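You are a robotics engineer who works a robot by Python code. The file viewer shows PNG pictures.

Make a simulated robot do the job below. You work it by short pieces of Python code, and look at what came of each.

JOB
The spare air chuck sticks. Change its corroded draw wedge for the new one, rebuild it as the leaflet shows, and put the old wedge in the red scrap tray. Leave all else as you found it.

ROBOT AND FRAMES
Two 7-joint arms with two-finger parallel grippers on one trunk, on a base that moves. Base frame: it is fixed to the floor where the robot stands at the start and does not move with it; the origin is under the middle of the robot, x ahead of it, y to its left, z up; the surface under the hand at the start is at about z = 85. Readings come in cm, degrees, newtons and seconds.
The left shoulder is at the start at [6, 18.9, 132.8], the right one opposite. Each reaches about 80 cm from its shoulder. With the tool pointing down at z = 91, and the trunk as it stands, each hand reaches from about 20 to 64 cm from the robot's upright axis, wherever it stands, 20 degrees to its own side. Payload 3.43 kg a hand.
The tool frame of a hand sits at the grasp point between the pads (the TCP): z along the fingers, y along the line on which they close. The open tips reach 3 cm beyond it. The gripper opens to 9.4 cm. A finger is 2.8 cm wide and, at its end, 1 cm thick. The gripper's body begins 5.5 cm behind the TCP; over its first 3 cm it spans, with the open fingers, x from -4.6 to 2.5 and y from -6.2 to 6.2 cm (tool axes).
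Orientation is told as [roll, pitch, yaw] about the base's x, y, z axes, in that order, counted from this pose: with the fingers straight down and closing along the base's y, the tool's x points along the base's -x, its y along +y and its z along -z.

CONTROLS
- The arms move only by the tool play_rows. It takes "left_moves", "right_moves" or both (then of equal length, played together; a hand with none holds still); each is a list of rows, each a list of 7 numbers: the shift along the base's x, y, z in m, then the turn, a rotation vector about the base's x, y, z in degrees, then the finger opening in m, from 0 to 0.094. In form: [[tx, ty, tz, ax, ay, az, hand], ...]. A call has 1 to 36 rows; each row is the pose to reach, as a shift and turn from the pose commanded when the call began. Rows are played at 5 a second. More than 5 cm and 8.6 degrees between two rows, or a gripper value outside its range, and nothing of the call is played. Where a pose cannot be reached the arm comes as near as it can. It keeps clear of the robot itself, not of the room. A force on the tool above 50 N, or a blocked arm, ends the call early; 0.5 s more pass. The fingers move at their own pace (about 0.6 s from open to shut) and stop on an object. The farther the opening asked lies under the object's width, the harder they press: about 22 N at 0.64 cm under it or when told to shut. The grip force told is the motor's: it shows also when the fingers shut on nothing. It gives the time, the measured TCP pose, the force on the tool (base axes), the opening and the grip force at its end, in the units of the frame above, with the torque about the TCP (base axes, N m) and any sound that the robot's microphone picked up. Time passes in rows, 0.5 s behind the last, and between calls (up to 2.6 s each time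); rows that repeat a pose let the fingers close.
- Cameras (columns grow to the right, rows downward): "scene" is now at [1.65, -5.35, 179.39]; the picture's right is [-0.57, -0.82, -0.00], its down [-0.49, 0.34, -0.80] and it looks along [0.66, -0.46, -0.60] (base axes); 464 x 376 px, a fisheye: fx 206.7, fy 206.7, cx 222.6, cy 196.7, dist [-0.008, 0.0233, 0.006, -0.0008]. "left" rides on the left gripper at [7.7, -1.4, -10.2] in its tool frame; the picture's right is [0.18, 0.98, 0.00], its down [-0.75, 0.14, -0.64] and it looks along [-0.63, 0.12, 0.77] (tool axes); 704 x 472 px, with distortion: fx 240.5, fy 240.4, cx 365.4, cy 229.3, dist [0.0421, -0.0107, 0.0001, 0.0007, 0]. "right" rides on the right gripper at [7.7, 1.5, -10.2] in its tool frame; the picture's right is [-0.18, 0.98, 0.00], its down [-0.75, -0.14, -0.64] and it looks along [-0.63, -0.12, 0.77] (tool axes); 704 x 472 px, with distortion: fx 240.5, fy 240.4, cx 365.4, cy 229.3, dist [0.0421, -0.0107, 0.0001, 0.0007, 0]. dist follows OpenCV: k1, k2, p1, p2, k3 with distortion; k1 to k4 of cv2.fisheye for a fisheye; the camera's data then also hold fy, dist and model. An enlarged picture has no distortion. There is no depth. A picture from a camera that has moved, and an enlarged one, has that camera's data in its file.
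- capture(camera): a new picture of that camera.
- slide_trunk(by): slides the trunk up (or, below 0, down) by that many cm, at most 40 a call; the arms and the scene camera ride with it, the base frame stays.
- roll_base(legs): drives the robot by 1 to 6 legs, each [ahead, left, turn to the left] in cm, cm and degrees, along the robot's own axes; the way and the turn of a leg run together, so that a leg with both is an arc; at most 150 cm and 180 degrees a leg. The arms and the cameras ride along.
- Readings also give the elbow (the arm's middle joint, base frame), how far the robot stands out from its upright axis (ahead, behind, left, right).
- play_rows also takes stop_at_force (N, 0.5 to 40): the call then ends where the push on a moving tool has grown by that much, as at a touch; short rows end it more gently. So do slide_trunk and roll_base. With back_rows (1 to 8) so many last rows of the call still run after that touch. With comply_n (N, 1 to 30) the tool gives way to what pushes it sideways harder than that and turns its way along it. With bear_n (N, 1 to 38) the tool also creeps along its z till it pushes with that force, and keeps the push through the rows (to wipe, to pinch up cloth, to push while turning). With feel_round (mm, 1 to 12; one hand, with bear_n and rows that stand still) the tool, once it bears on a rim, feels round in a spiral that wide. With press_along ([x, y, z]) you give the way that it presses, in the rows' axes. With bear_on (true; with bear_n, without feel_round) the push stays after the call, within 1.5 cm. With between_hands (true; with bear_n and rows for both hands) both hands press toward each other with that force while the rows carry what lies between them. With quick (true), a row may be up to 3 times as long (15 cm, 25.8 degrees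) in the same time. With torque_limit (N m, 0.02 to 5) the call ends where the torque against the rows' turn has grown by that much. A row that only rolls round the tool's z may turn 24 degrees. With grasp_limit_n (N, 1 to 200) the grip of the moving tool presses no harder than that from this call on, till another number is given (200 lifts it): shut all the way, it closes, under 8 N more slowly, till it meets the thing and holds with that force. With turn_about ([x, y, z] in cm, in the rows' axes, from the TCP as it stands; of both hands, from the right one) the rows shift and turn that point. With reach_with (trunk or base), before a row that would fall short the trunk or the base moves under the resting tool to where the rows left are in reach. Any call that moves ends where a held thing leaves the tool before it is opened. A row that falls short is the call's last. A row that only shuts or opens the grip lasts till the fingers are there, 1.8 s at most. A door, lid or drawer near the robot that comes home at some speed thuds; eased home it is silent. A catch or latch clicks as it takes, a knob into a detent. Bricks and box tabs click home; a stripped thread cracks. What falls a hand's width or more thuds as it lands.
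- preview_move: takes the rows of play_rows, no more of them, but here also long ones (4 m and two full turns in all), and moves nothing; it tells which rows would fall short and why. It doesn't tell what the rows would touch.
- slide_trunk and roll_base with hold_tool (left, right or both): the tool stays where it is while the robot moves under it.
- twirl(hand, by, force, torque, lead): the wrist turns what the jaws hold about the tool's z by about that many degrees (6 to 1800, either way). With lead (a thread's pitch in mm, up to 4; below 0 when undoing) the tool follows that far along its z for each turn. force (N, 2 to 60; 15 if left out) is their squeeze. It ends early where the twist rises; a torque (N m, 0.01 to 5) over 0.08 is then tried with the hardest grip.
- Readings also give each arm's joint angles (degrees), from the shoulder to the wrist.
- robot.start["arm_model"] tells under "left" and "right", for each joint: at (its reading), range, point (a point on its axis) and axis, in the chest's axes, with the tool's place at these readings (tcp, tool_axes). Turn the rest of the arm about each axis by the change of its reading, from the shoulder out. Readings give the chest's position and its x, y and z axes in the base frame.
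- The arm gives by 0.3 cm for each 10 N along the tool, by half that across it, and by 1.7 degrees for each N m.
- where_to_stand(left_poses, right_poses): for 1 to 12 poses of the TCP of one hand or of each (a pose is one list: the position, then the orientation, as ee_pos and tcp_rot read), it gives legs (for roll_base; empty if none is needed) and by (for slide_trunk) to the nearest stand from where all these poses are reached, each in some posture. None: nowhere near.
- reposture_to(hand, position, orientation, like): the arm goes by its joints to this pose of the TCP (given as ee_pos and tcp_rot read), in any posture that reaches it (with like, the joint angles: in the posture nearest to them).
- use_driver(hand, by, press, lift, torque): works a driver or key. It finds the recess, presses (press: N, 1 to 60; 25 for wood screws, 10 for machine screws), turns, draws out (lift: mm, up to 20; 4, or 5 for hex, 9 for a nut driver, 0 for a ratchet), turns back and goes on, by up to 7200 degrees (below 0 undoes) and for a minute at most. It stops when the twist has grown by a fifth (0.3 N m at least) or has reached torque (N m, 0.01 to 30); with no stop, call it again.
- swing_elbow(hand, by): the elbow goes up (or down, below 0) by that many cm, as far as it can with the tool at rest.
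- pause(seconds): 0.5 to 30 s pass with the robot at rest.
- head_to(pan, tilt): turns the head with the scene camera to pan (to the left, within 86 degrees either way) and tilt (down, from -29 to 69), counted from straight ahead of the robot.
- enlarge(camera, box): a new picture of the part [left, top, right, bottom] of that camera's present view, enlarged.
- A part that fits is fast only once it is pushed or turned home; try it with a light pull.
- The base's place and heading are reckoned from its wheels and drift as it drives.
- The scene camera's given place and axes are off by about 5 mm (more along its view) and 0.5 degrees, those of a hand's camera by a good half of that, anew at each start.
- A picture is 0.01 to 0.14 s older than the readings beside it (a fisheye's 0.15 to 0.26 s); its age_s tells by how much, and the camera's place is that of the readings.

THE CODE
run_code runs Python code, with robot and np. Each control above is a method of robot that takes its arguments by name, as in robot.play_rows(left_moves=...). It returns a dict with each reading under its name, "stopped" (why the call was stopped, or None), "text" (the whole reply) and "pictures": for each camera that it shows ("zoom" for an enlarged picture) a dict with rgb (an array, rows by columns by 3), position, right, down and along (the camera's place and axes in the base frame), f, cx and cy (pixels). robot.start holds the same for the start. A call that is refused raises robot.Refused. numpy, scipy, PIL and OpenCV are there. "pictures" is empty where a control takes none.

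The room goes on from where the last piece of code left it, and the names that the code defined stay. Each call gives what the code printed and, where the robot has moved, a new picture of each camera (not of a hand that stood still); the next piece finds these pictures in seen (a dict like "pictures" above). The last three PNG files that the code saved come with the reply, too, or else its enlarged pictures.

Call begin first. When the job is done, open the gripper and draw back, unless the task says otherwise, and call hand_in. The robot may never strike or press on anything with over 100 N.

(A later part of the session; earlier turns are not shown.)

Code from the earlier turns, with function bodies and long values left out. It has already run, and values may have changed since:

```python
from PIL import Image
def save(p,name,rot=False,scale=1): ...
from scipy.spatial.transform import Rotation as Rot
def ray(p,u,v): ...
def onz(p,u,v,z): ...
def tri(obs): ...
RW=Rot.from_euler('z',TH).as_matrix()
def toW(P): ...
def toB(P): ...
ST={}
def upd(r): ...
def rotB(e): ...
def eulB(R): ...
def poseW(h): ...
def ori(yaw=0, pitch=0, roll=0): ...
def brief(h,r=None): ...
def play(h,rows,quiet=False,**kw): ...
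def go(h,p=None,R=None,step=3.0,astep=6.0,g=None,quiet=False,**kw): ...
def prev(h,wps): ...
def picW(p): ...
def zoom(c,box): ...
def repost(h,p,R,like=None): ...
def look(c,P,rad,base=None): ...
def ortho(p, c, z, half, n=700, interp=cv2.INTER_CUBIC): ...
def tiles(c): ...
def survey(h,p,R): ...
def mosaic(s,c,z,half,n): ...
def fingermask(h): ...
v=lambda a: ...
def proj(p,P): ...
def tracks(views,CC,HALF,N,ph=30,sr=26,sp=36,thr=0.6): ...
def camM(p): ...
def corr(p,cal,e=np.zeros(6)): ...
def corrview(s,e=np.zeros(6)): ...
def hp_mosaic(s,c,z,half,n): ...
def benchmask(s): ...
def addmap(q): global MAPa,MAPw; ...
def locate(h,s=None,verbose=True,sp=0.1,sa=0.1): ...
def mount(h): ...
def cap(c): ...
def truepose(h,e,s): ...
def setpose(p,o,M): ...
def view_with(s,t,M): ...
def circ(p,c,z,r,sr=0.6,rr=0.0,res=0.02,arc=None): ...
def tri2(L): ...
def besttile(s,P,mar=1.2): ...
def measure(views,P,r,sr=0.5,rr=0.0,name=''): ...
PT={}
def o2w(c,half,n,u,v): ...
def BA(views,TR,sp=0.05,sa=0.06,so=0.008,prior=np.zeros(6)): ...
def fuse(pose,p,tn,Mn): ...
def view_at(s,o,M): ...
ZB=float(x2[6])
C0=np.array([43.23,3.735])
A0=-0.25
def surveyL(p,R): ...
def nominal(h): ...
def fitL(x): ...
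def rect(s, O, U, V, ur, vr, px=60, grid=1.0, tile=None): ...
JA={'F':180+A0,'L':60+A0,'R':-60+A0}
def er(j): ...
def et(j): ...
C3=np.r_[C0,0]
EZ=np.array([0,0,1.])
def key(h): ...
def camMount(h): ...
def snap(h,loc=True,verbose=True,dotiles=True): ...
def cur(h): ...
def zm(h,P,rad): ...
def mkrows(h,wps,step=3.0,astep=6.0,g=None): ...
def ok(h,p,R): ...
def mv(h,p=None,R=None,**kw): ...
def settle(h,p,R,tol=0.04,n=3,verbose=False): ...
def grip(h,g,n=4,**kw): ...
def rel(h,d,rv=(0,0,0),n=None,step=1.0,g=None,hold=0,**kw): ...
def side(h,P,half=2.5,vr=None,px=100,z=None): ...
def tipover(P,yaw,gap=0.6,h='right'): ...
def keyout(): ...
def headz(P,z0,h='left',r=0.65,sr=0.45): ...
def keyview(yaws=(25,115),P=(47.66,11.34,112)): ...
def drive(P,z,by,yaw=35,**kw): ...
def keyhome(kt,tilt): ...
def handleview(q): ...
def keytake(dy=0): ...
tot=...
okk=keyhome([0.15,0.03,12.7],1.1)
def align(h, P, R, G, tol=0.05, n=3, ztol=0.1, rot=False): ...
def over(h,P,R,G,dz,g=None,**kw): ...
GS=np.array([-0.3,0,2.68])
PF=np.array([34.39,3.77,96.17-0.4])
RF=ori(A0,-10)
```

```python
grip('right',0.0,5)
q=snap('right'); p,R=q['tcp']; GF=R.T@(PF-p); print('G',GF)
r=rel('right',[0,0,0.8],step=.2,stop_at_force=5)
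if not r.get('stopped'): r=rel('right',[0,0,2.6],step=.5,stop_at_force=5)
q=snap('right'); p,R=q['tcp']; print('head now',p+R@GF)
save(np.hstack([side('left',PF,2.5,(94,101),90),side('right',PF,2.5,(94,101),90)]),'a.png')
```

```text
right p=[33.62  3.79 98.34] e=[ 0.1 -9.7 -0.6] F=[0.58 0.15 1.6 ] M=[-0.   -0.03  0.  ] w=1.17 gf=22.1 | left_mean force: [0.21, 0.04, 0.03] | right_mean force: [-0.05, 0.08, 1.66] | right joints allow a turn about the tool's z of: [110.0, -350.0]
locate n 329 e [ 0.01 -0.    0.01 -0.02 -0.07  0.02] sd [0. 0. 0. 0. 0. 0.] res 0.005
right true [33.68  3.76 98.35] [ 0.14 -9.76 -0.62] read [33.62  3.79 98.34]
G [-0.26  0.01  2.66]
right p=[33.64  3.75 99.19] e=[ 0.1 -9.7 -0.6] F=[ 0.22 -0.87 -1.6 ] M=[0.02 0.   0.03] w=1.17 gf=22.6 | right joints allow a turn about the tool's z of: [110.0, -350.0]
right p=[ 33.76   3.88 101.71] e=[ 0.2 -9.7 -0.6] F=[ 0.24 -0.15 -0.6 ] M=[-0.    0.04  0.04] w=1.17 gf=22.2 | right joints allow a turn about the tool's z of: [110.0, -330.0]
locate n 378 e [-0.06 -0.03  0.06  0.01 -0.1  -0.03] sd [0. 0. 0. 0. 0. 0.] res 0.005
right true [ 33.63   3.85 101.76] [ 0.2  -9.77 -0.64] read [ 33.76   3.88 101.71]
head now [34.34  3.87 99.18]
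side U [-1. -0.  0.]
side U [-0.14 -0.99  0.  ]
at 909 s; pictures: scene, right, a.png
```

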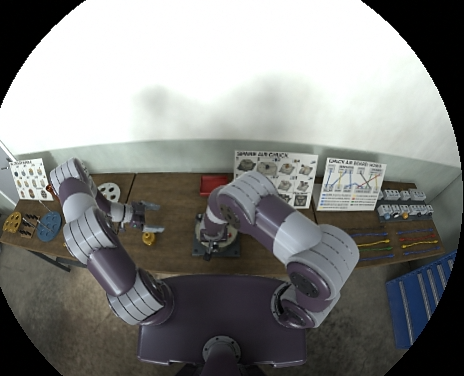

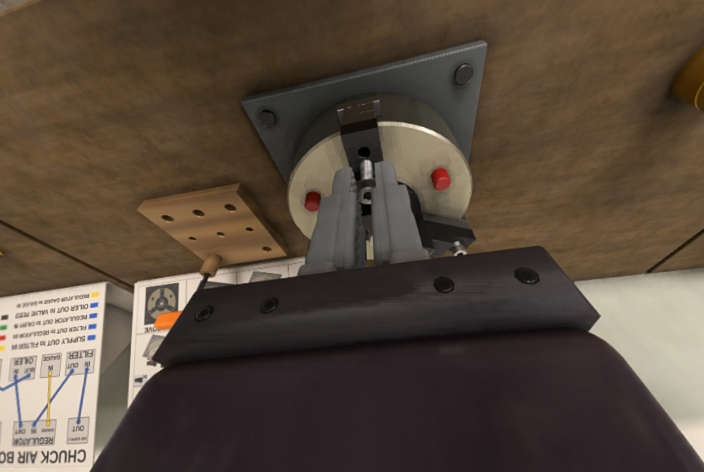

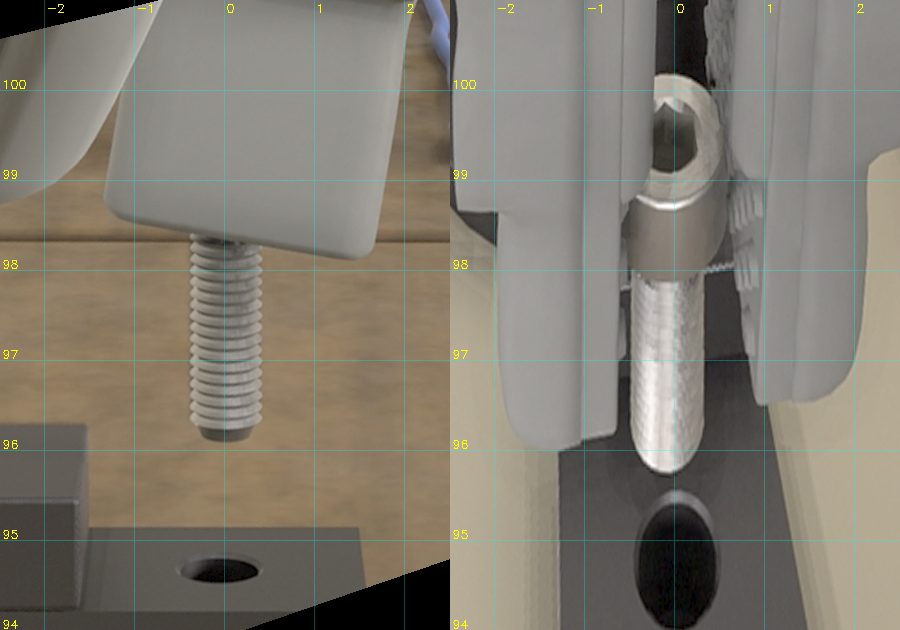

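```python
def tipG(G,R,L): return np.array(G)+R.T@np.array([0,0,-L])
def yawed(R,a): return Rot.from_euler('z',a,degrees=True).as_matrix()@R
def insert(h,P,R,Gt,depth,f=4,gap=0.5,tol=0.05,travel=100):
    # P: centre of the hole's mouth, Gt: the part's tip in the tool
    p,Rr=cur(h); tip=p+Rr@Gt
    if tip[2]<travel: rel(h,[0,0,travel-tip[2]],step=2,quiet=True)
    over(h,[P[0],P[1],max(travel,tip[2])],R,Gt,0); over(h,P,R,Gt,gap+2); 
    mv(h,np.array(P)-R@Gt+[0,0,gap],R,step=1,quiet=True,stop_at_force=4)
    q=align(h,np.array(P)+[0,0,gap],R,Gt,tol=tol,ztol=0.2,n=4)
    r=rel(h,[0,0,-gap-depth],step=.3,stop_at_force=f,quiet=True); p,Rr=cur(h); print('tip at',p+Rr@Gt,'F',np.array(ST[h+'_force'])@RW)
    return r
Rh=cur('right')[1]; GtF=tipG(GF,Rh,3.0)
r=insert('right',PT['hs2'],Rh,GtF,1.7)
save(zm('right',PT['hs2']+[0,0,1],3.5),'a.png',True)
```

```text
off [-0.21  0.07 -0.15] [-0.11 -0.3  -0.  ]
  off [-0.03  0.06 -0.03] [-0.09 -0.27 -0.  ]
  off [-0.03  0.01  0.05] [-0.1  -0.31 -0.  ]
right p=[ 47.51 -24.93  91.32] e=[ 0.2 -9.8 -0.7] F=[-0.44  0.1   0.3 ] M=[ 0.02 -0.03  0.04] w=1.18 gf=22.1 STOP=stopped in row 7 (right hand): the force on the tool changed by as much as was asked; the commanded pose now lies on the row's line, as far along as the tool got | right joints allow a turn about the tool's z of: [330.0, -150.0] | stopped in row 7 (right hand): the force on the tool changed by as much as was asked; the commanded pose now lies on the row's line, as far along as the tool got
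tip at [ 48.23 -24.91  85.74] F [-0.44  0.1   0.3 ]
at 919 s; pictures: scene, right, a.png
```

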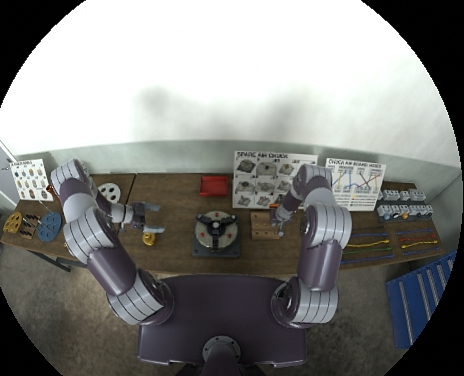

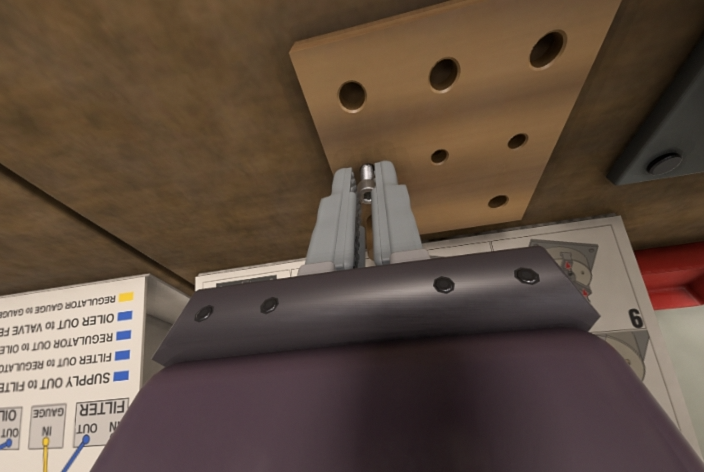

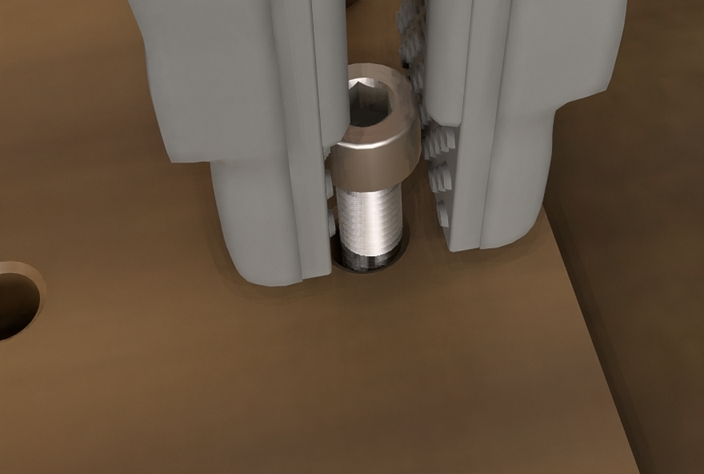

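```python
def release(h,g,up=5):
    grip(h,g,4,quiet=True); rel(h,[0,0,up],step=1.5,quiet=True,stop_at_force=6)
release('right',0.026,4)
a=zm('right',PT['hs2']+[0,0,1],3.5)
rel('right',[-3,0,10],step=3,quiet=True)
PR=np.array([*PT['sR'][:2],96.08-0.4]); RR=ori(JA['R']+180,-10)
mv('right',[44,-14,108],ori(60,-10),astep=8,quiet=True)
over('right',PR,RR,GS,6); print(ST['right_joint angles'])
q=snap('right'); 
c=circ(zm('right',PR+[0,0,.4],1.5),PR,96.08,.65,.3); print(c)
save(np.hstack([np.array(Image.fromarray(a['rgb']).resize((500,400)).rotate(180)),rect(zm('right',PR,2.5),PR+[0,0,.4],[0,-1,0],[1,0,0],(-2,2),(-2,2),100)]),'a.png')
```

```text
[-14.0, 43.1, 34.2, 69.1, 16.5, 37.8, -119.2]
locate n 257 e [ 0.05  0.15 -0.01  0.02  0.08  0.07] sd [0.01 0.   0.   0.01 0.01 0.  ] res 0.006
right true [ 48.04  -4.49 104.17] [  0.29 -10.51 119.92] read [ 47.87  -4.61 104.16]
(array([47.52, -3.91, 96.08]), 0.65, np.float64(0.6181290500058622))
at 928 s; pictures: scene, right, a.png
```

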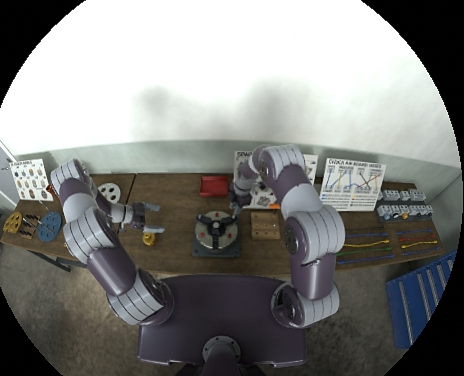

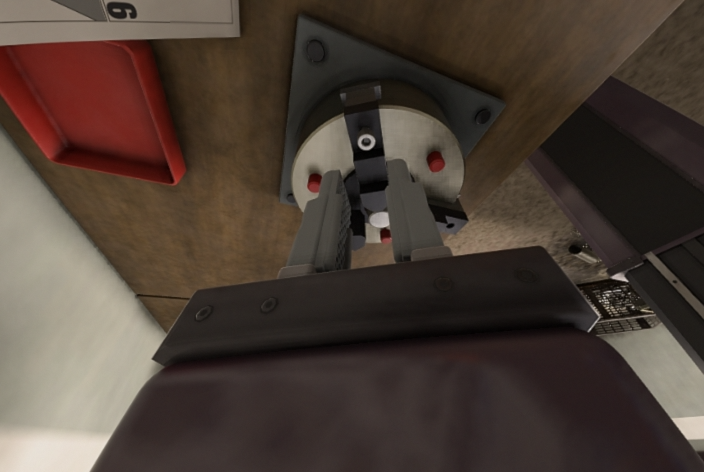

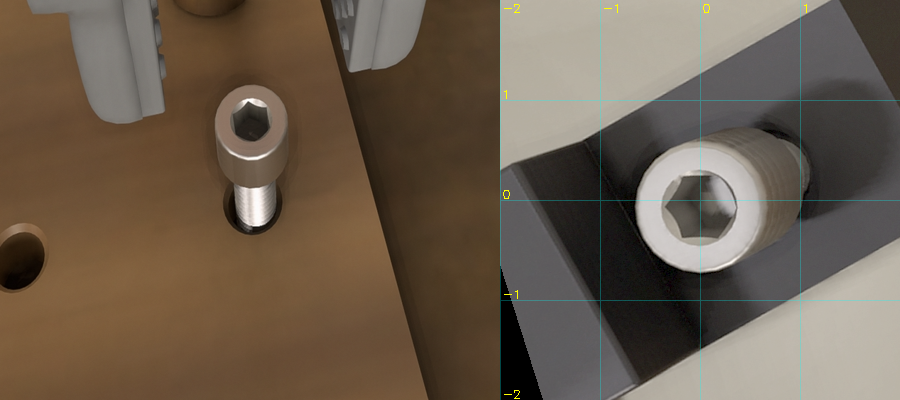

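```python
def pick(h,P,R,G,g=None,pre=1.2,tol=0.07,close=0.0,**kw):
    over(h,P,R,G,pre+2,g=g); over(h,P,R,G,pre,step=1)
    align(h,np.array(P)+[0,0,pre],R,G,tol=0.1,ztol=.2,rot=True)
    r=rel(h,[0,0,-pre],step=.4,stop_at_force=4,quiet=True)
    if r.get('stopped'): raise RuntimeError('touched on the way down')
    align(h,P,R,G,tol=tol,n=3)
    grip(h,close,5,**kw)
    q=snap(h,verbose=False); p,Rr=q['tcp']; Gn=Rr.T@(np.array(P)-p); print('G',Gn); return Gn,Rr
def pull(h,d1=0.8,d2=2.6,f=5):
    r=rel(h,[0,0,d1],step=.2,stop_at_force=f)
    if r.get('stopped'): return False
    r=rel(h,[0,0,d2],step=.5,stop_at_force=f)
    return not r.get('stopped')
PR[:2]=[47.55,-3.92]
GR_,Rh=pick('right',PR,RR,GS)
print(pull('right'))
q=snap('right'); p,R=q['tcp']; Hh=p+R@GR_; print('head now',Hh)
save(np.hstack([side('left',Hh,2.5,(94,101),90),side('right',Hh,2.5,(94,101),90)]),'a.png')
```

```text
off [-0.19  0.04  0.1 ] [-0.29 -0.2  -0.15]
  off [-0.01 -0.06  0.06] [-0.3  -0.06 -0.1 ]
  off [-0.01  0.01  0.04] [-0.32 -0.17 -0.1 ]
right p=[47.82 -4.57 98.3 ] e=[  0.  -10.3 119.9] F=[-0.32  0.02 -0.3 ] M=[ 0.02 -0.03 -0.01] w=1.23 gf=22.2 | left_mean force: [-0.05, 0.04, 0.04] | right_mean force: [0.0, 0.15, 0.07] | right joints allow a turn about the tool's z of: [290.0, -50.0]
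G [-0.33  0.01  2.67]
right p=[47.74 -4.61 99.1 ] e=[  0.  -10.3 119.9] F=[-0.51  0.39  0.4 ] M=[0.03 0.02 0.  ] w=1.23 gf=21.7 | right joints allow a turn about the tool's z of: [290.0, -50.0]
right p=[ 47.78  -4.57 101.81] e=[  0.  -10.3 119.9] F=[ 0.68  0.17 -1.  ] M=[-0.02 -0.   -0.01] w=1.23 gf=21.7 | right joints allow a turn about the tool's z of: [290.0, -50.0]
True
locate n 223 e [0.02 0.03 0.01 0.02 0.04 0.02] sd [0.01 0.   0.   0.01 0.01 0.  ] res 0.006
right true [ 47.91  -4.53 101.76] [  0.04 -10.27 119.85] read [ 47.78  -4.57 101.81]
head now [47.5  -3.85 99.19]
side U [-0.96 -0.29  0.  ]
side U [ 0.92  0.39 -0.  ]
at 936 s; pictures: scene, right, a.png
```

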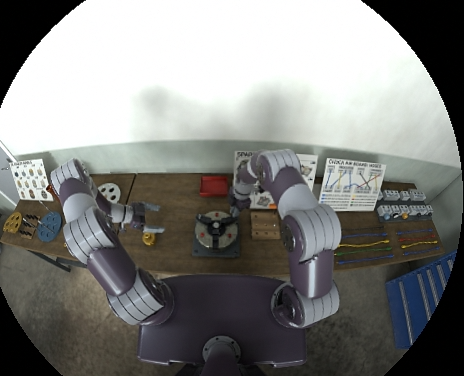

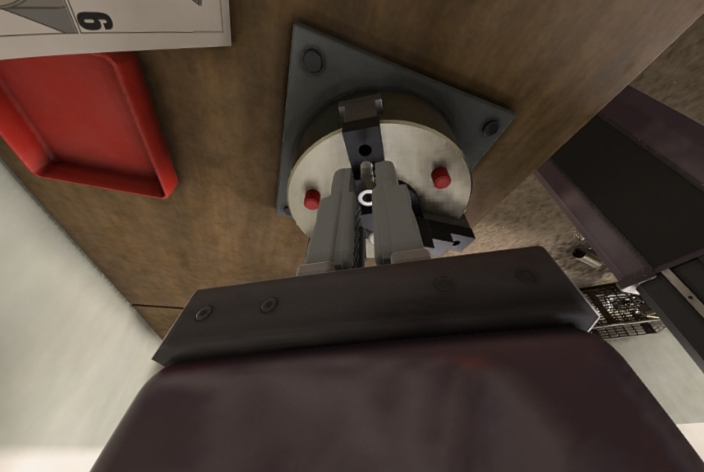

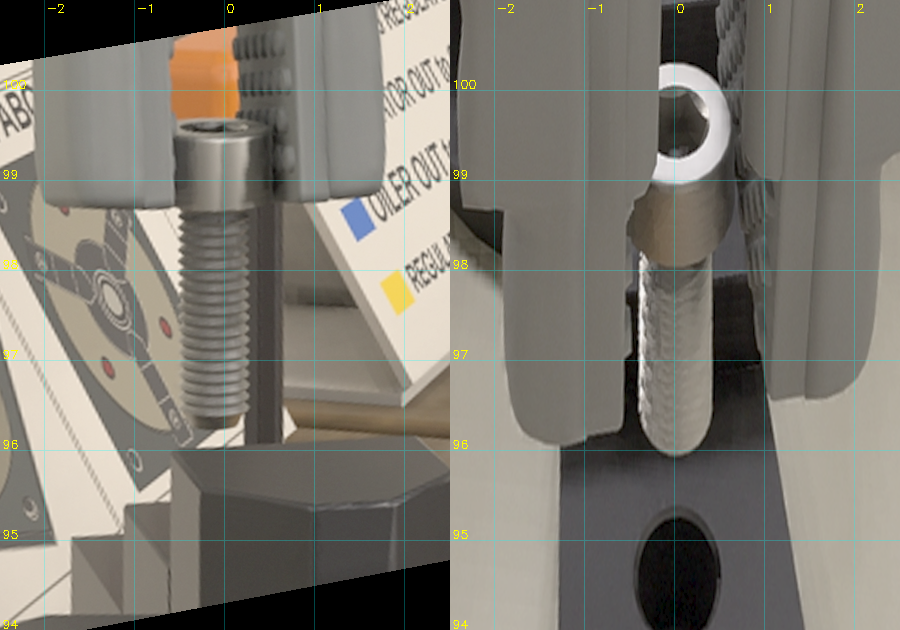

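```python
GtR=tipG(GR_,Rh,2.95)
rel('right',[0,0,4],step=2,quiet=True)
r=insert('right',PT['hs1'],yawed(Rh,-120),GtR,1.4)
p,R=cur('right'); zt=(p+R@GtR)[2]
a=zm('right',PT['hs1']+[0,0,1],3.5)
save(a,'a.png',True)
if zt<86.0:
    release('right',0.026,4); b=zm('right',PT['hs1']+[0,-2,1],5); save(b,'b.png',True)
    rel('right',[-3,0,12],step=3,quiet=True)
    PL=np.array([47.63,11.32,96.11-0.4]); RL=ori(JA['L']); GL=np.array([0.3,0,2.6])
    over('right',PL,RL,GL,6); q=snap('right'); snap('left')
    print(circ(zm('right',PL+[0,0,.4],1.5),PL,96.11,.65,.3)); headz(PL,96.11)
```

```text
off [-0.03 -0.2  -0.12] [ 0.11 -0.13 -0.08]
  off [-0.01 -0.01 -0.02] [ 0.1  -0.13 -0.15]
right p=[ 47.44 -20.58  91.23] e=[ -0.1 -10.3   0. ] F=[ 0.14  0.66 -0.1 ] M=[-0.    0.01 -0.02] w=1.23 gf=22.2 STOP=stopped in row 7 (right hand): the force on the tool changed by as much as was asked; the commanded pose now lies on the row's line, as far along as the tool got | right joints allow a turn about the tool's z of: [330.0, -160.0] | stopped in row 7 (right hand): the force on the tool changed by as much as was asked; the commanded pose now lies on the row's line, as far along as the tool got
tip at [ 48.24 -20.58  85.71] F [ 0.14  0.66 -0.1 ]
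locate n 208 e [-0.03  0.01 -0.08  0.03  0.11  0.01] sd [0.01 0.01 0.   0.01 0.01 0.  ] res 0.011
right true [ 47.77  11.87 104.39] [ 0.19  0.17 59.63] read [ 47.83  11.91 104.52]
locate n 347 e [ 0.01 -0.02 -0.06 -0.1  -0.04 -0.04] sd [0. 0. 0. 0. 0. 0.] res 0.006
left true [ 39.99  28.02 107.02] [ -0.   -50.   -70.08] read [ 39.99  28.08 107.14]
(array([47.63, 11.38, 96.11]), 0.65, np.float64(0.5534788798212031))
head [47.63 11.32 96.15] lat off 0.00
at 953 s; pictures: scene, right, a.png, b.png
```

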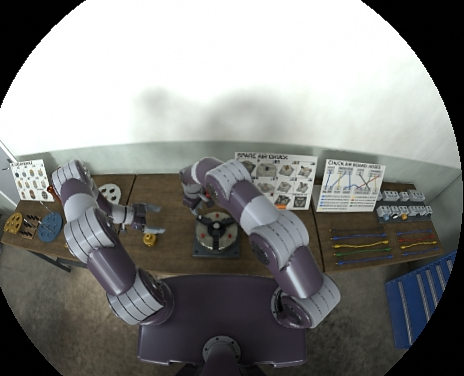

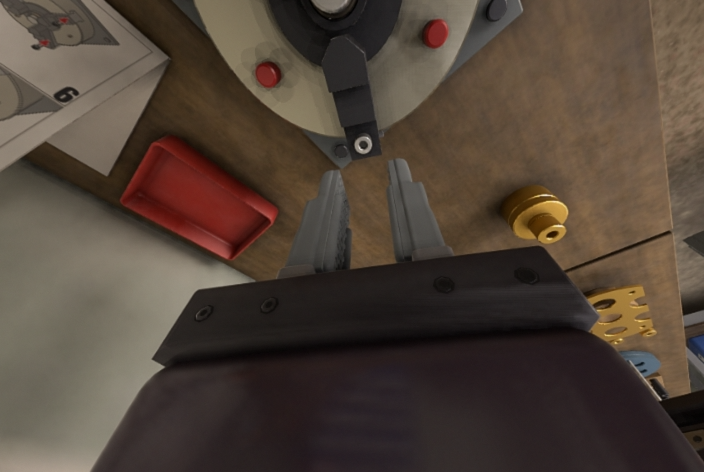

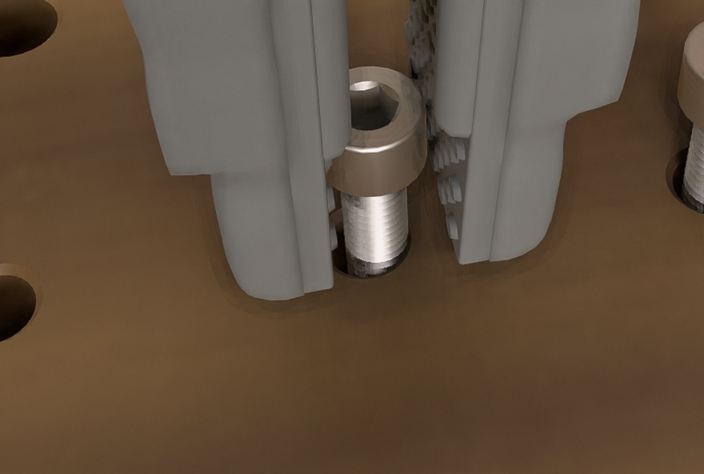

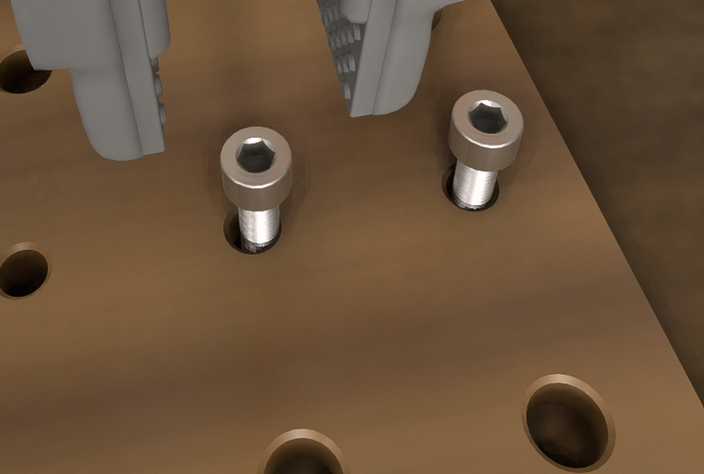

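```python
PL=np.array([47.63,11.35,96.13-0.4])
GL_,Rh=pick('right',PL,RL,GL)
assert pull('right')
q=snap('right'); p,R=q['tcp']; Hh=p+R@GL_; print('head now',Hh)
save(np.hstack([side('left',Hh,2.5,(94,101),90),side('right',Hh,2.5,(94,101),90)]),'a.png')
GtL=tipG(GL_,Rh,2.95)
rel('right',[0,0,4],step=2,quiet=True)
r=insert('right',PT['hs0'],yawed(Rh,30),GtL,1.4); print(ST['right_joint angles'])
p,R=cur('right'); zt=(p+R@GtL)[2]
save(zm('right',PT['hs0']+[0,0,1],3.5),'b.png',True)
if zt<86.0:
    release('right',0.026,4); b=zm('right',PT['hs1']+[0,0,1],6); save(b,'c.png',True)
    rel('right',[-3,2,12],step=3,quiet=True)
```

```text
off [-0.16  0.2  -0.01] [ 0.07  0.14 -0.34]
  off [-0.04 -0.09  0.03] [ 0.17 -0.45 -0.38]
  off [-0.05  0.01 -0.1 ] [-0.31  0.04 -0.36]
  off [-0.06  0.08  0.  ] [-0.23 -0.07 -0.37]
  off [ 0.   -0.04  0.01] [-0.27 -0.07 -0.41]
right p=[47.67 11.57 98.37] e=[-0.3 -0.4 59.9] F=[ 3.49 -0.77 -0.2 ] M=[ 0.   -0.08 -0.02] w=1.16 gf=21.6 | left_mean force: [0.09, -0.19, -0.03] | right_mean force: [1.32, -1.21, -0.01] | right joints allow a turn about the tool's z of: [190.0, -140.0]
G [0.37 0.05 2.62]
right p=[47.51 11.51 99.27] e=[-0.1 -0.4 59.7] F=[-0.44  0.51  0.1 ] M=[ 0.01  0.   -0.02] w=1.16 gf=21.8 | right joints allow a turn about the tool's z of: [190.0, -140.0]
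right p=[ 47.67  11.57 101.91] e=[-0.2 -0.4 59.7] F=[-0.34  0.95  0.3 ] M=[-0.    0.02 -0.02] w=1.16 gf=22.0 | right joints allow a turn about the tool's z of: [190.0, -140.0]
locate n 178 e [ 0.16  0.07 -0.08 -0.03  0.18  0.1 ] sd [0.01 0.01 0.   0.01 0.01 0.01] res 0.012
right true [ 47.83  11.59 101.81] [-0.08 -0.28 59.83] read [ 47.67  11.57 101.91]
head now [47.6  11.31 99.19]
side U [-0.9  -0.43  0.  ]
side U [ 0.77 -0.64  0.  ]
  off [-0.27  0.2  -0.12] [ 0.36  0.32 -0.04]
  off [ 0.01  0.01 -0.  ] [ 0.39  0.26 -0.02]
right p=[ 48.22 -15.43  91.19] e=[-0.5  0.2 89.9] F=[-0.29  0.34 -0.2 ] M=[0.01 0.   0.03] w=1.16 gf=21.6 STOP=stopped in row 7 (right hand): the force on the tool changed by as much as was asked; the commanded pose now lies on the row's line, as far along as the tool got | right joints allow a turn about the tool's z of: [250.0, -80.0] | stopped in row 7 (right hand): the force on the tool changed by as much as was asked; the commanded pose now lies on the row's line, as far along as the tool got
tip at [ 48.21 -15.83  85.62] F [-0.29  0.34 -0.2 ]
[-4.5, 64.1, 30.0, 67.0, -0.5, 18.4, -84.7]
at 974 s; pictures: scene, right, a.png, b.png, c.png
```

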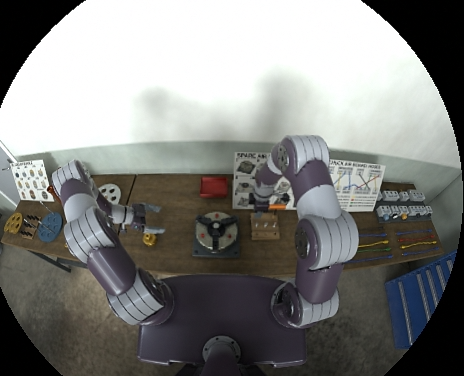

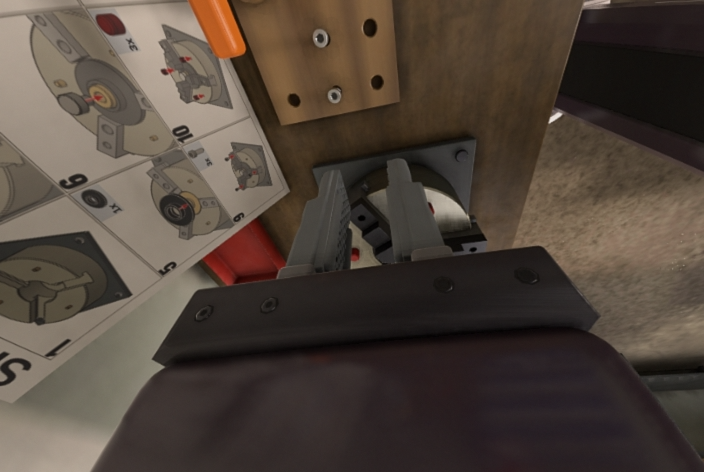

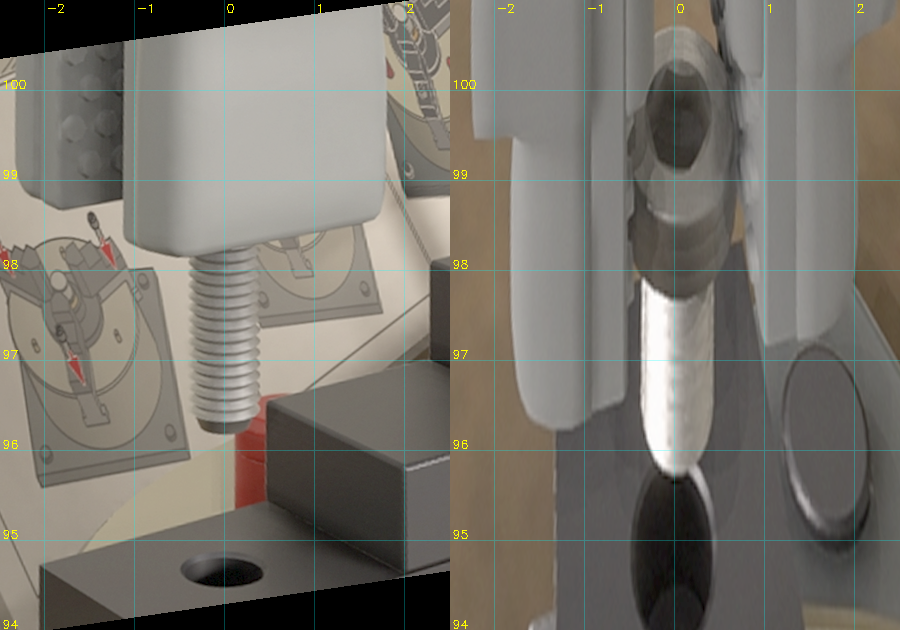

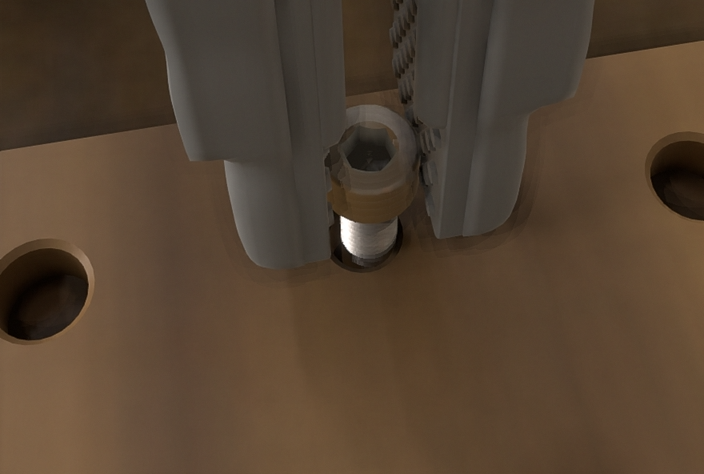

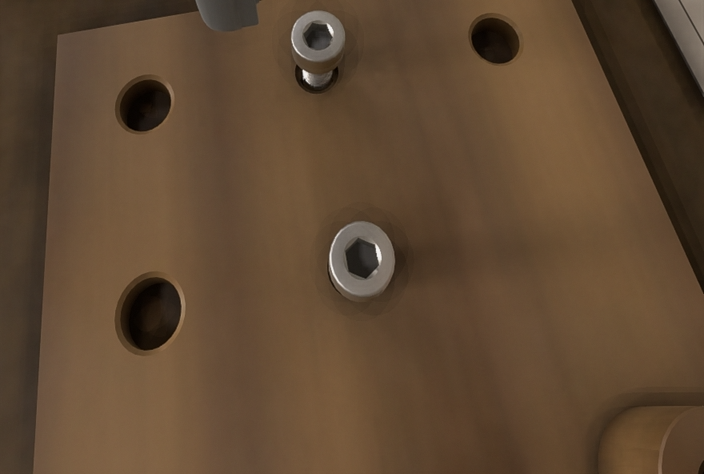

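```python
GJ=np.array([0,0,2.0]); YAW={'F':A0,'L':JA['L'],'R':JA['R']}
def PJ(j,r,z): return C3+er(j)*r+[0,0,z]
mv('right',[38,-4,106],ori(30),astep=8,quiet=True,g=0.045)
TJ={}
Pj=PJ('F',6.2,95.2)
G,Rh=pick('right',Pj,ori(YAW['F']),GJ,pre=3.2); TJ['F']=dict(G=G,R=Rh,P=Pj)
print(pull('right',0.8,2.6,f=8))
q=snap('right'); snap('left',verbose=False)
save(rect(zm('left',PJ('F',6,96),6),C3,er('F'),EZ,(1,12),(91,102),80),'a.png')
```

```text
off [-0.19  0.01 -0.01] [-0.17  0.22 -0.18]
  off [-0.    0.   -0.03] [-0.19  0.27 -0.16]
  off [ 0.1  -0.08  0.04] [-0.16  0.23 -0.17]
  off [-0.08  0.02  0.01] [-0.19  0.24 -0.2 ]
  off [ 0.01  0.03 -0.01] [-0.17  0.25 -0.17]
right p=[36.99  3.61 97.26] e=[-0.1 -0.2 -0.1] F=[1.04 0.78 0.8 ] M=[-0.03  0.    0.  ] w=2.61 gf=22.0 | left_mean force: [0.15, 0.06, -0.07] | right_mean force: [0.03, 0.09, -0.04] | right joints allow a turn about the tool's z of: [130.0, -210.0]
G [-0.01  0.03  2.03]
right p=[36.87  3.7  98.11] e=[ 0.  -0.1 -0.1] F=[-0.65 -0.68 -3.7 ] M=[-0.01 -0.    0.01] w=2.61 gf=22.2 | right joints allow a turn about the tool's z of: [130.0, -210.0]
right p=[ 36.93   3.73 100.57] e=[ 0.  -0.1 -0.1] F=[-0.68 -0.58 -3.9 ] M=[ 0.   -0.01  0.  ] w=2.61 gf=22.4 | right joints allow a turn about the tool's z of: [130.0, -210.0]
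True
locate n 333 e [ 0.02 -0.01  0.04  0.02 -0.06  0.02] sd [0. 0. 0. 0. 0. 0.] res 0.004
right true [ 37.05   3.7  100.63] [ 0.1  -0.13 -0.07] read [ 36.93   3.73 100.57]
at 986 s; pictures: scene, right, a.png
```

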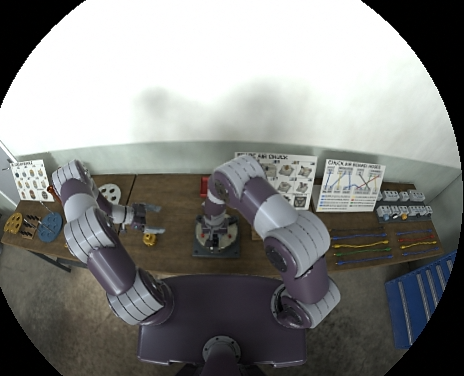

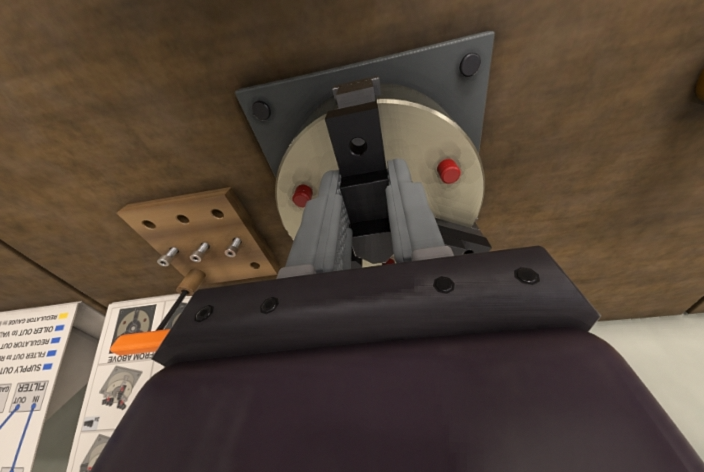

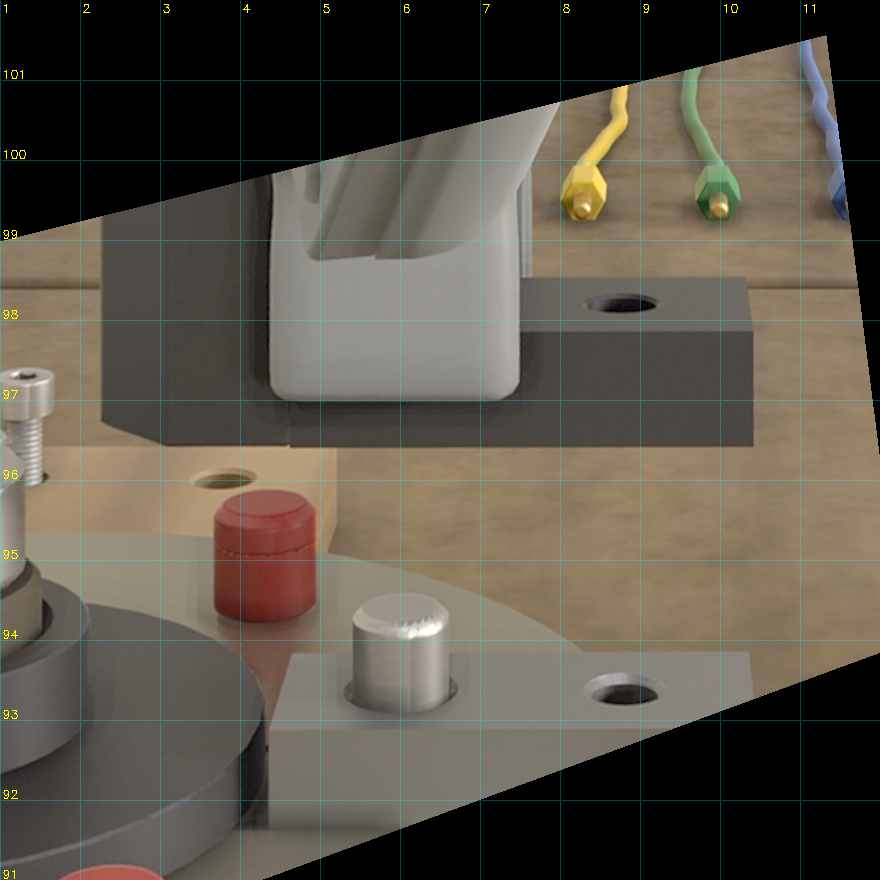

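```python
def setdown(h,xy,R,Gb,travel=100,zb=None,f=3):
    zb=ZB if zb is None else zb
    p,Rr=cur(h); b=p+Rr@Gb
    if b[2]<travel: rel(h,[0,0,travel-b[2]],step=2,quiet=True)
    over(h,[xy[0],xy[1],max(travel,b[2])],R,Gb,0); over(h,[xy[0],xy[1],zb],R,Gb,0.8,step=2)
    r=rel(h,[0,0,-1.3],step=.25,stop_at_force=f,quiet=True)
    q=snap(h,verbose=False); p,Rr=q['tcp']; print('bottom at',p+Rr@Gb,eulB(Rr)); return p,Rr,r
TJ['F']['Gb']=tipG(G,Rh,1.8)
p,Rr,r=setdown('right',(32,-28),Rh,TJ['F']['Gb']); TJ['F']['put']=(p,Rr)
assert r.get('stopped')
release('right',0.045,5); rel('right',[0,0,12],step=3,quiet=True)
for j,y in(('R',-21),):
    Pj=PJ(j,6.2,95.2); over('right',Pj,ori(YAW[j]),GJ,8)
    G,Rh=pick('right',Pj,ori(YAW[j]),GJ,pre=3.2); TJ[j]=dict(G=G,R=Rh,P=Pj,Gb=tipG(G,Rh,1.8))
    assert pull('right',0.8,2.6,f=8)
save(zm('right',PJ('R',6,94),6),'a.png',True)
```

```text
right p=[ 32.21 -27.94  89.  ] e=[ 0.  -0.1 -0.1] F=[-0.05  0.19 -3.8 ] M=[ 0.01  0.04 -0.01] w=2.61 gf=21.6 STOP=stopped in row 6 (right hand): the force on the tool changed by as much as was asked; the commanded pose now lies on the row's line, as far along as the tool got | right joints allow a turn about the tool's z of: [190.0, -310.0] | stopped in row 6 (right hand): the force on the tool changed by as much as was asked; the commanded pose now lies on the row's line, as far along as the tool got
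bottom at [ 32.31 -27.86  85.  ] [ 0.14 -0.15 -0.06]
  off [-0.17 -0.04  0.13] [-0.31 -0.4  -0.2 ]
  off [ 0.05  0.06 -0.01] [0.21 0.11 0.35]
  off [-0.02  0.07  0.08] [0.22 0.03 0.31]
right p=[46.23 -1.83 97.12] e=[  0.1  -0.4 -60.5] F=[ 0.8  -0.73  0.5 ] M=[ 0.02  0.   -0.06] w=2.6 gf=22.2 | left_mean force: [-0.11, 0.35, 0.1] | right_mean force: [0.04, 0.17, 0.03] | right joints allow a turn about the tool's z of: [80.0, -250.0]
G [0.09 0.01 1.93]
right p=[46.29 -1.73 97.92] e=[ -0.1  -0.5 -60.5] F=[ 0.12 -0.07 -4.3 ] M=[0. 0. 0.] w=2.6 gf=21.6 | right joints allow a turn about the tool's z of: [80.0, -250.0]
right p=[ 46.1   -1.91 100.58] e=[ -0.1  -0.5 -60.5] F=[ 0.95 -0.07 -4.3 ] M=[0.   0.03 0.02] w=2.6 gf=21.9 | right joints allow a turn about the tool's z of: [80.0, -250.0]
at 1011 s; pictures: scene, right, a.png
```

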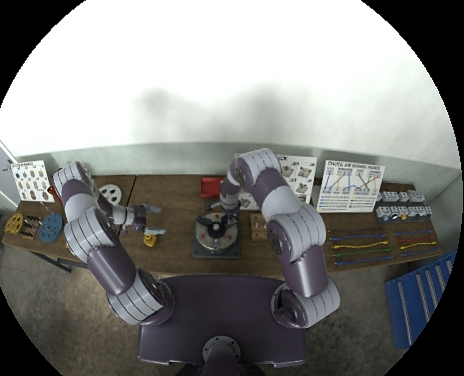

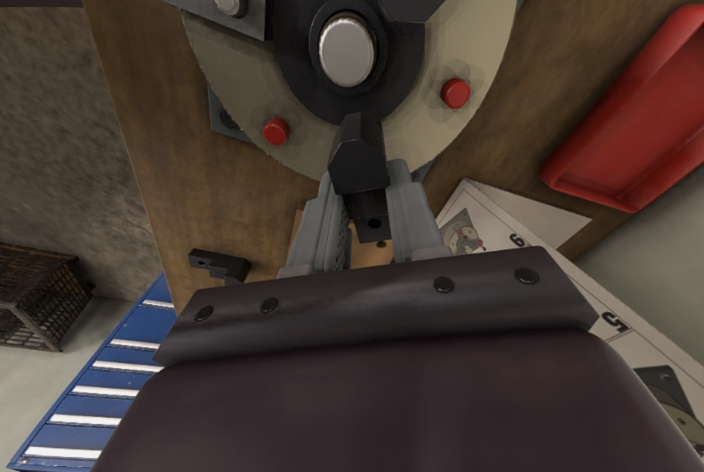

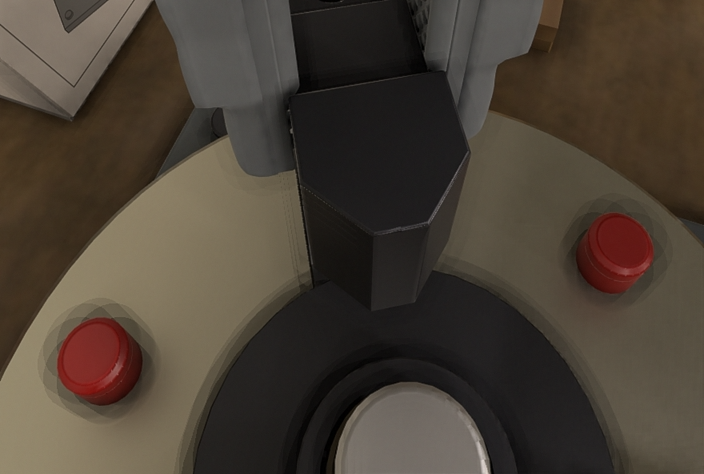

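```python
rel('right',[0,0,2],quiet=True)
save(zm('left',PJ('R',6,97),6),'a.png',True)
save(zm('scene',PJ('R',6,95),8) if False else zoom('scene',[195,200,245,250]),'b.png')
```

```text
at 1012 s; pictures: scene, right, a.png, b.png
```

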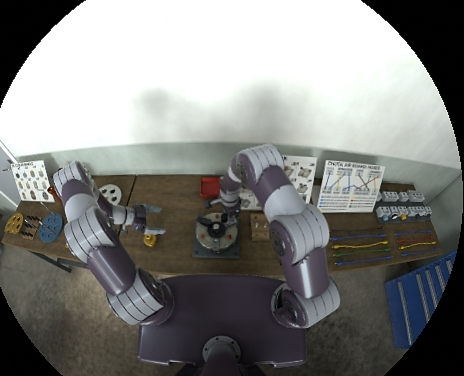

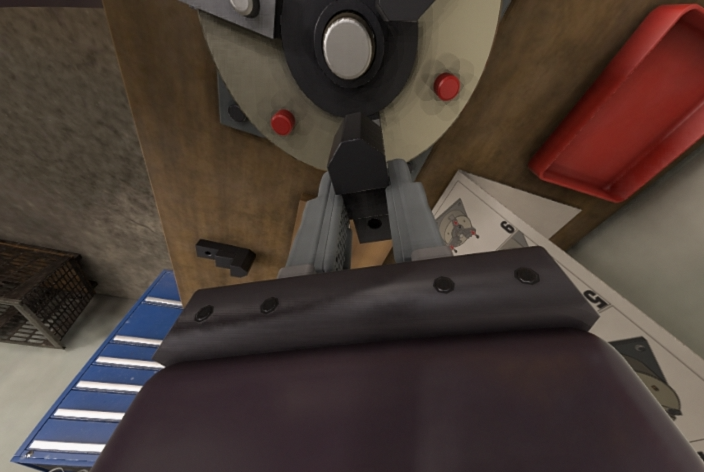

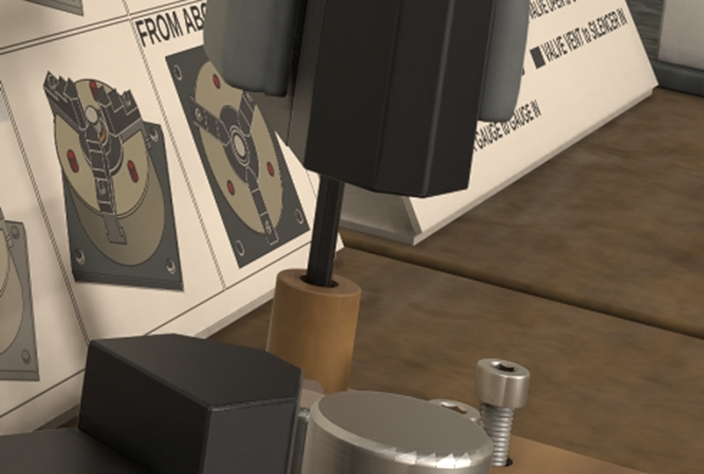

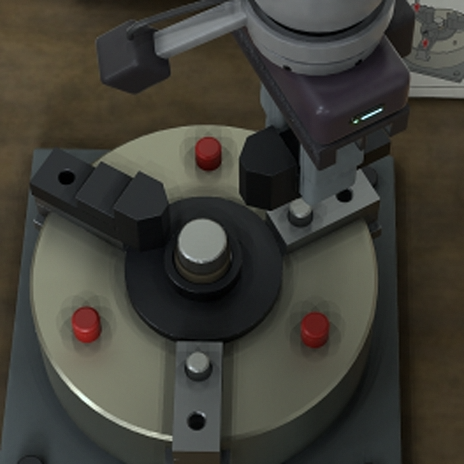

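```python
p,Rr,r=setdown('right',(32,-21),yawed(TJ['R']['R'],60),TJ['R']['Gb']); TJ['R']['put']=(p,Rr)
assert r.get('stopped')
release('right',0.045,5); rel('right',[0,0,12],step=3,quiet=True)
j='L'
Pj=PJ(j,6.2,95.2); over('right',Pj,ori(YAW[j]),GJ,8)
G,Rh=pick('right',Pj,ori(YAW[j]),GJ,pre=3.2); TJ[j]=dict(G=G,R=Rh,P=Pj,Gb=tipG(G,Rh,1.8))
assert pull('right',0.8,2.6,f=8)
save(zm('left',PJ('L',6,96),6),'a.png',True)
```

```text
right p=[ 32.33 -21.09  88.82] e=[-0.1  0.1 -0.4] F=[ 0.66 -0.14 -3.4 ] M=[-0.03 -0.01 -0.03] w=2.6 gf=22.0 STOP=stopped in row 5 (right hand): the force on the tool changed by as much as was asked; the commanded pose now lies on the row's line, as far along as the tool got | right joints allow a turn about the tool's z of: [340.0, -160.0] | stopped in row 5 (right hand): the force on the tool changed by as much as was asked; the commanded pose now lies on the row's line, as far along as the tool got
bottom at [ 32.27 -21.11  85.05] [-0.12  0.09 -0.35]
  off [-0.12 -0.11  0.29] [ 0.04 -0.06 -0.06]
  off [0.04 0.02 0.02] [ 0.01  0.02 -0.03]
  off [-0.01 -0.03  0.02] [-0.    0.01  0.  ]
right p=[46.19  9.07 97.18] e=[ 0.   0.1 59.6] F=[-0.63 -0.36  0.4 ] M=[ 0.05  0.   -0.01] w=2.62 gf=21.8 | left_mean force: [-0.14, 0.2, -0.19] | right_mean force: [-0.7, 0.05, 0.11] | right joints allow a turn about the tool's z of: [190.0, -140.0]
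G [-0.01 -0.05  1.98]
right p=[46.28  9.13 97.95] e=[-0.1  0.1 59.6] F=[-0.63  0.46 -3.1 ] M=[0.03 0.02 0.01] w=2.62 gf=22.4 | right joints allow a turn about the tool's z of: [190.0, -140.0]
right p=[ 46.36   9.06 100.74] e=[-0.1  0.1 59.6] F=[ 0.17  0.15 -3.4 ] M=[ 0.03 -0.02  0.  ] w=2.62 gf=22.2 | right joints allow a turn about the tool's z of: [190.0, -140.0]
at 1037 s; pictures: scene, right, a.png
```

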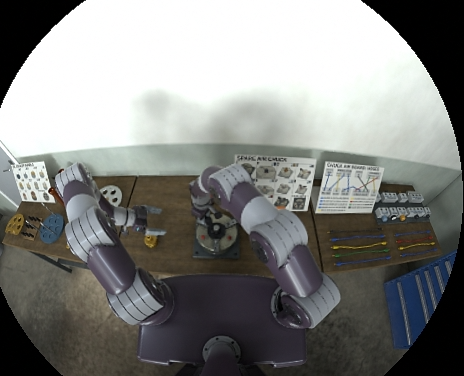

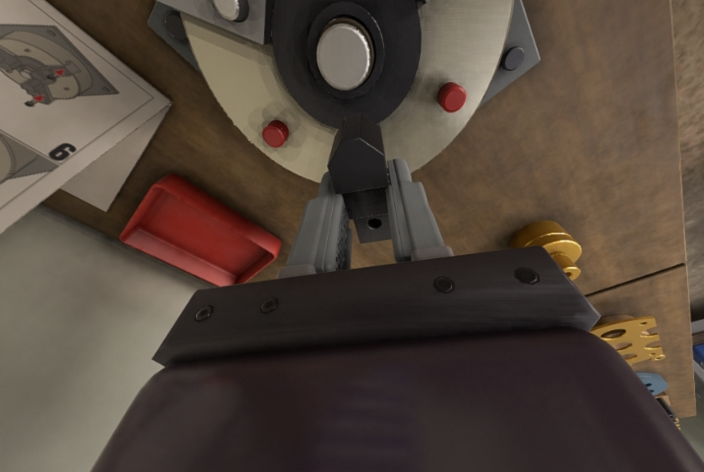

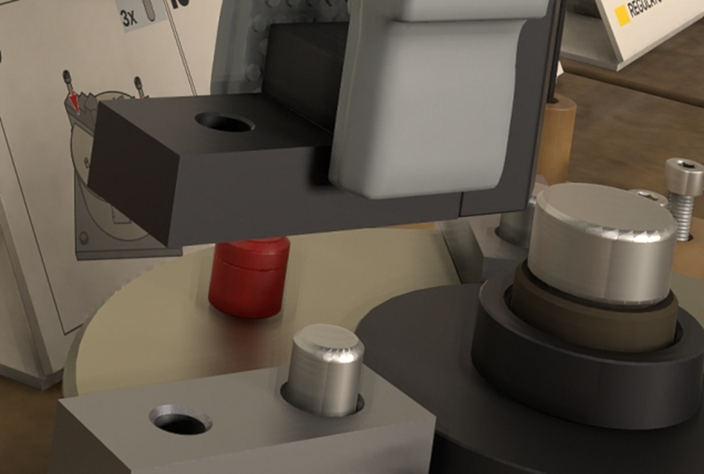

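```python
p,Rr,r=setdown('right',(32,-14),yawed(TJ['L']['R'],-60),TJ['L']['Gb']); TJ['L']['put']=(p,Rr)
assert r.get('stopped')
release('right',0.045,5); rel('right',[0,0,12],step=3,quiet=True)
V2=[]
for p,R in (([38,4,106],ori(0)),([43,0,106],ori(70)),([43,6,106],ori(-70))):
    mv('right',p,R,g=0.094,astep=8,quiet=True); q=snap('right',verbose=False); q['ch']=zm('right',[*C0,93],11); V2.append(q)
for j in 'FLR':
    PT['pin'+j]=measure(V2,PJ(j,6,94.3),.5,.3,.08,'pin'+j); PT['th'+j]=measure(V2,PJ(j,8.8,93.35),.4,.3,.08,'hole'+j)
    for k in('pin','th'): d=PT[k+j]-C3; print('   r,t',round(d@er(j),3),round(d@et(j),3))
measure(V2,PT['plug'],1.3,.3,0,'plug')
save(np.hstack([ortho(q['ch'],C0,93.4,11,480) for q in V2]),'a.png')
snap('left',verbose=False)
save(side('left',[*C0,94],5,(90,98),110),'b.png')
```

```text
right p=[ 31.97 -14.01  89.12] e=[0.1 0.3 0.1] F=[-0.22  0.46 -3.6 ] M=[ 0.    0.03 -0.01] w=2.59 gf=22.0 STOP=stopped in row 5 (right hand): the force on the tool changed by as much as was asked; the commanded pose now lies on the row's line, as far along as the tool got | right joints allow a turn about the tool's z of: [320.0, -180.0] | stopped in row 5 (right hand): the force on the tool changed by as much as was asked; the commanded pose now lies on the row's line, as far along as the tool got
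bottom at [ 31.96 -14.04  85.31] [0.15 0.31 0.04]
pinF [37.24, 3.752, 94.28] r 0.578 [0.08 0.   0.01]
holeF [34.412, 3.734, 93.274] r 0.406 [0.01 0.01 0.02]
   r,t 5.99 0.009
   r,t 8.818 0.039
pinL [46.285, 8.961, 94.197] r 0.584 [0.01 0.02 0.03]
holeL [47.64, 11.341, 93.264] r 0.401 [0.02 0.02]
   r,t 6.053 -0.006
   r,t 8.792 0.022
pinR [46.243, -1.5, 94.207] r 0.590 [0.01 0.02 0.03]
holeR [47.581, -3.919, 93.248] r 0.400 [0.01 0.01 0.02]
   r,t 6.04 0.018
   r,t 8.804 -0.021
plug [43.248, 3.734, 96.055] r 1.300 [0.01 0.01 0.04]
side U [-0.97 -0.24  0.  ]
at 1058 s; pictures: scene, right, a.png, b.png
```

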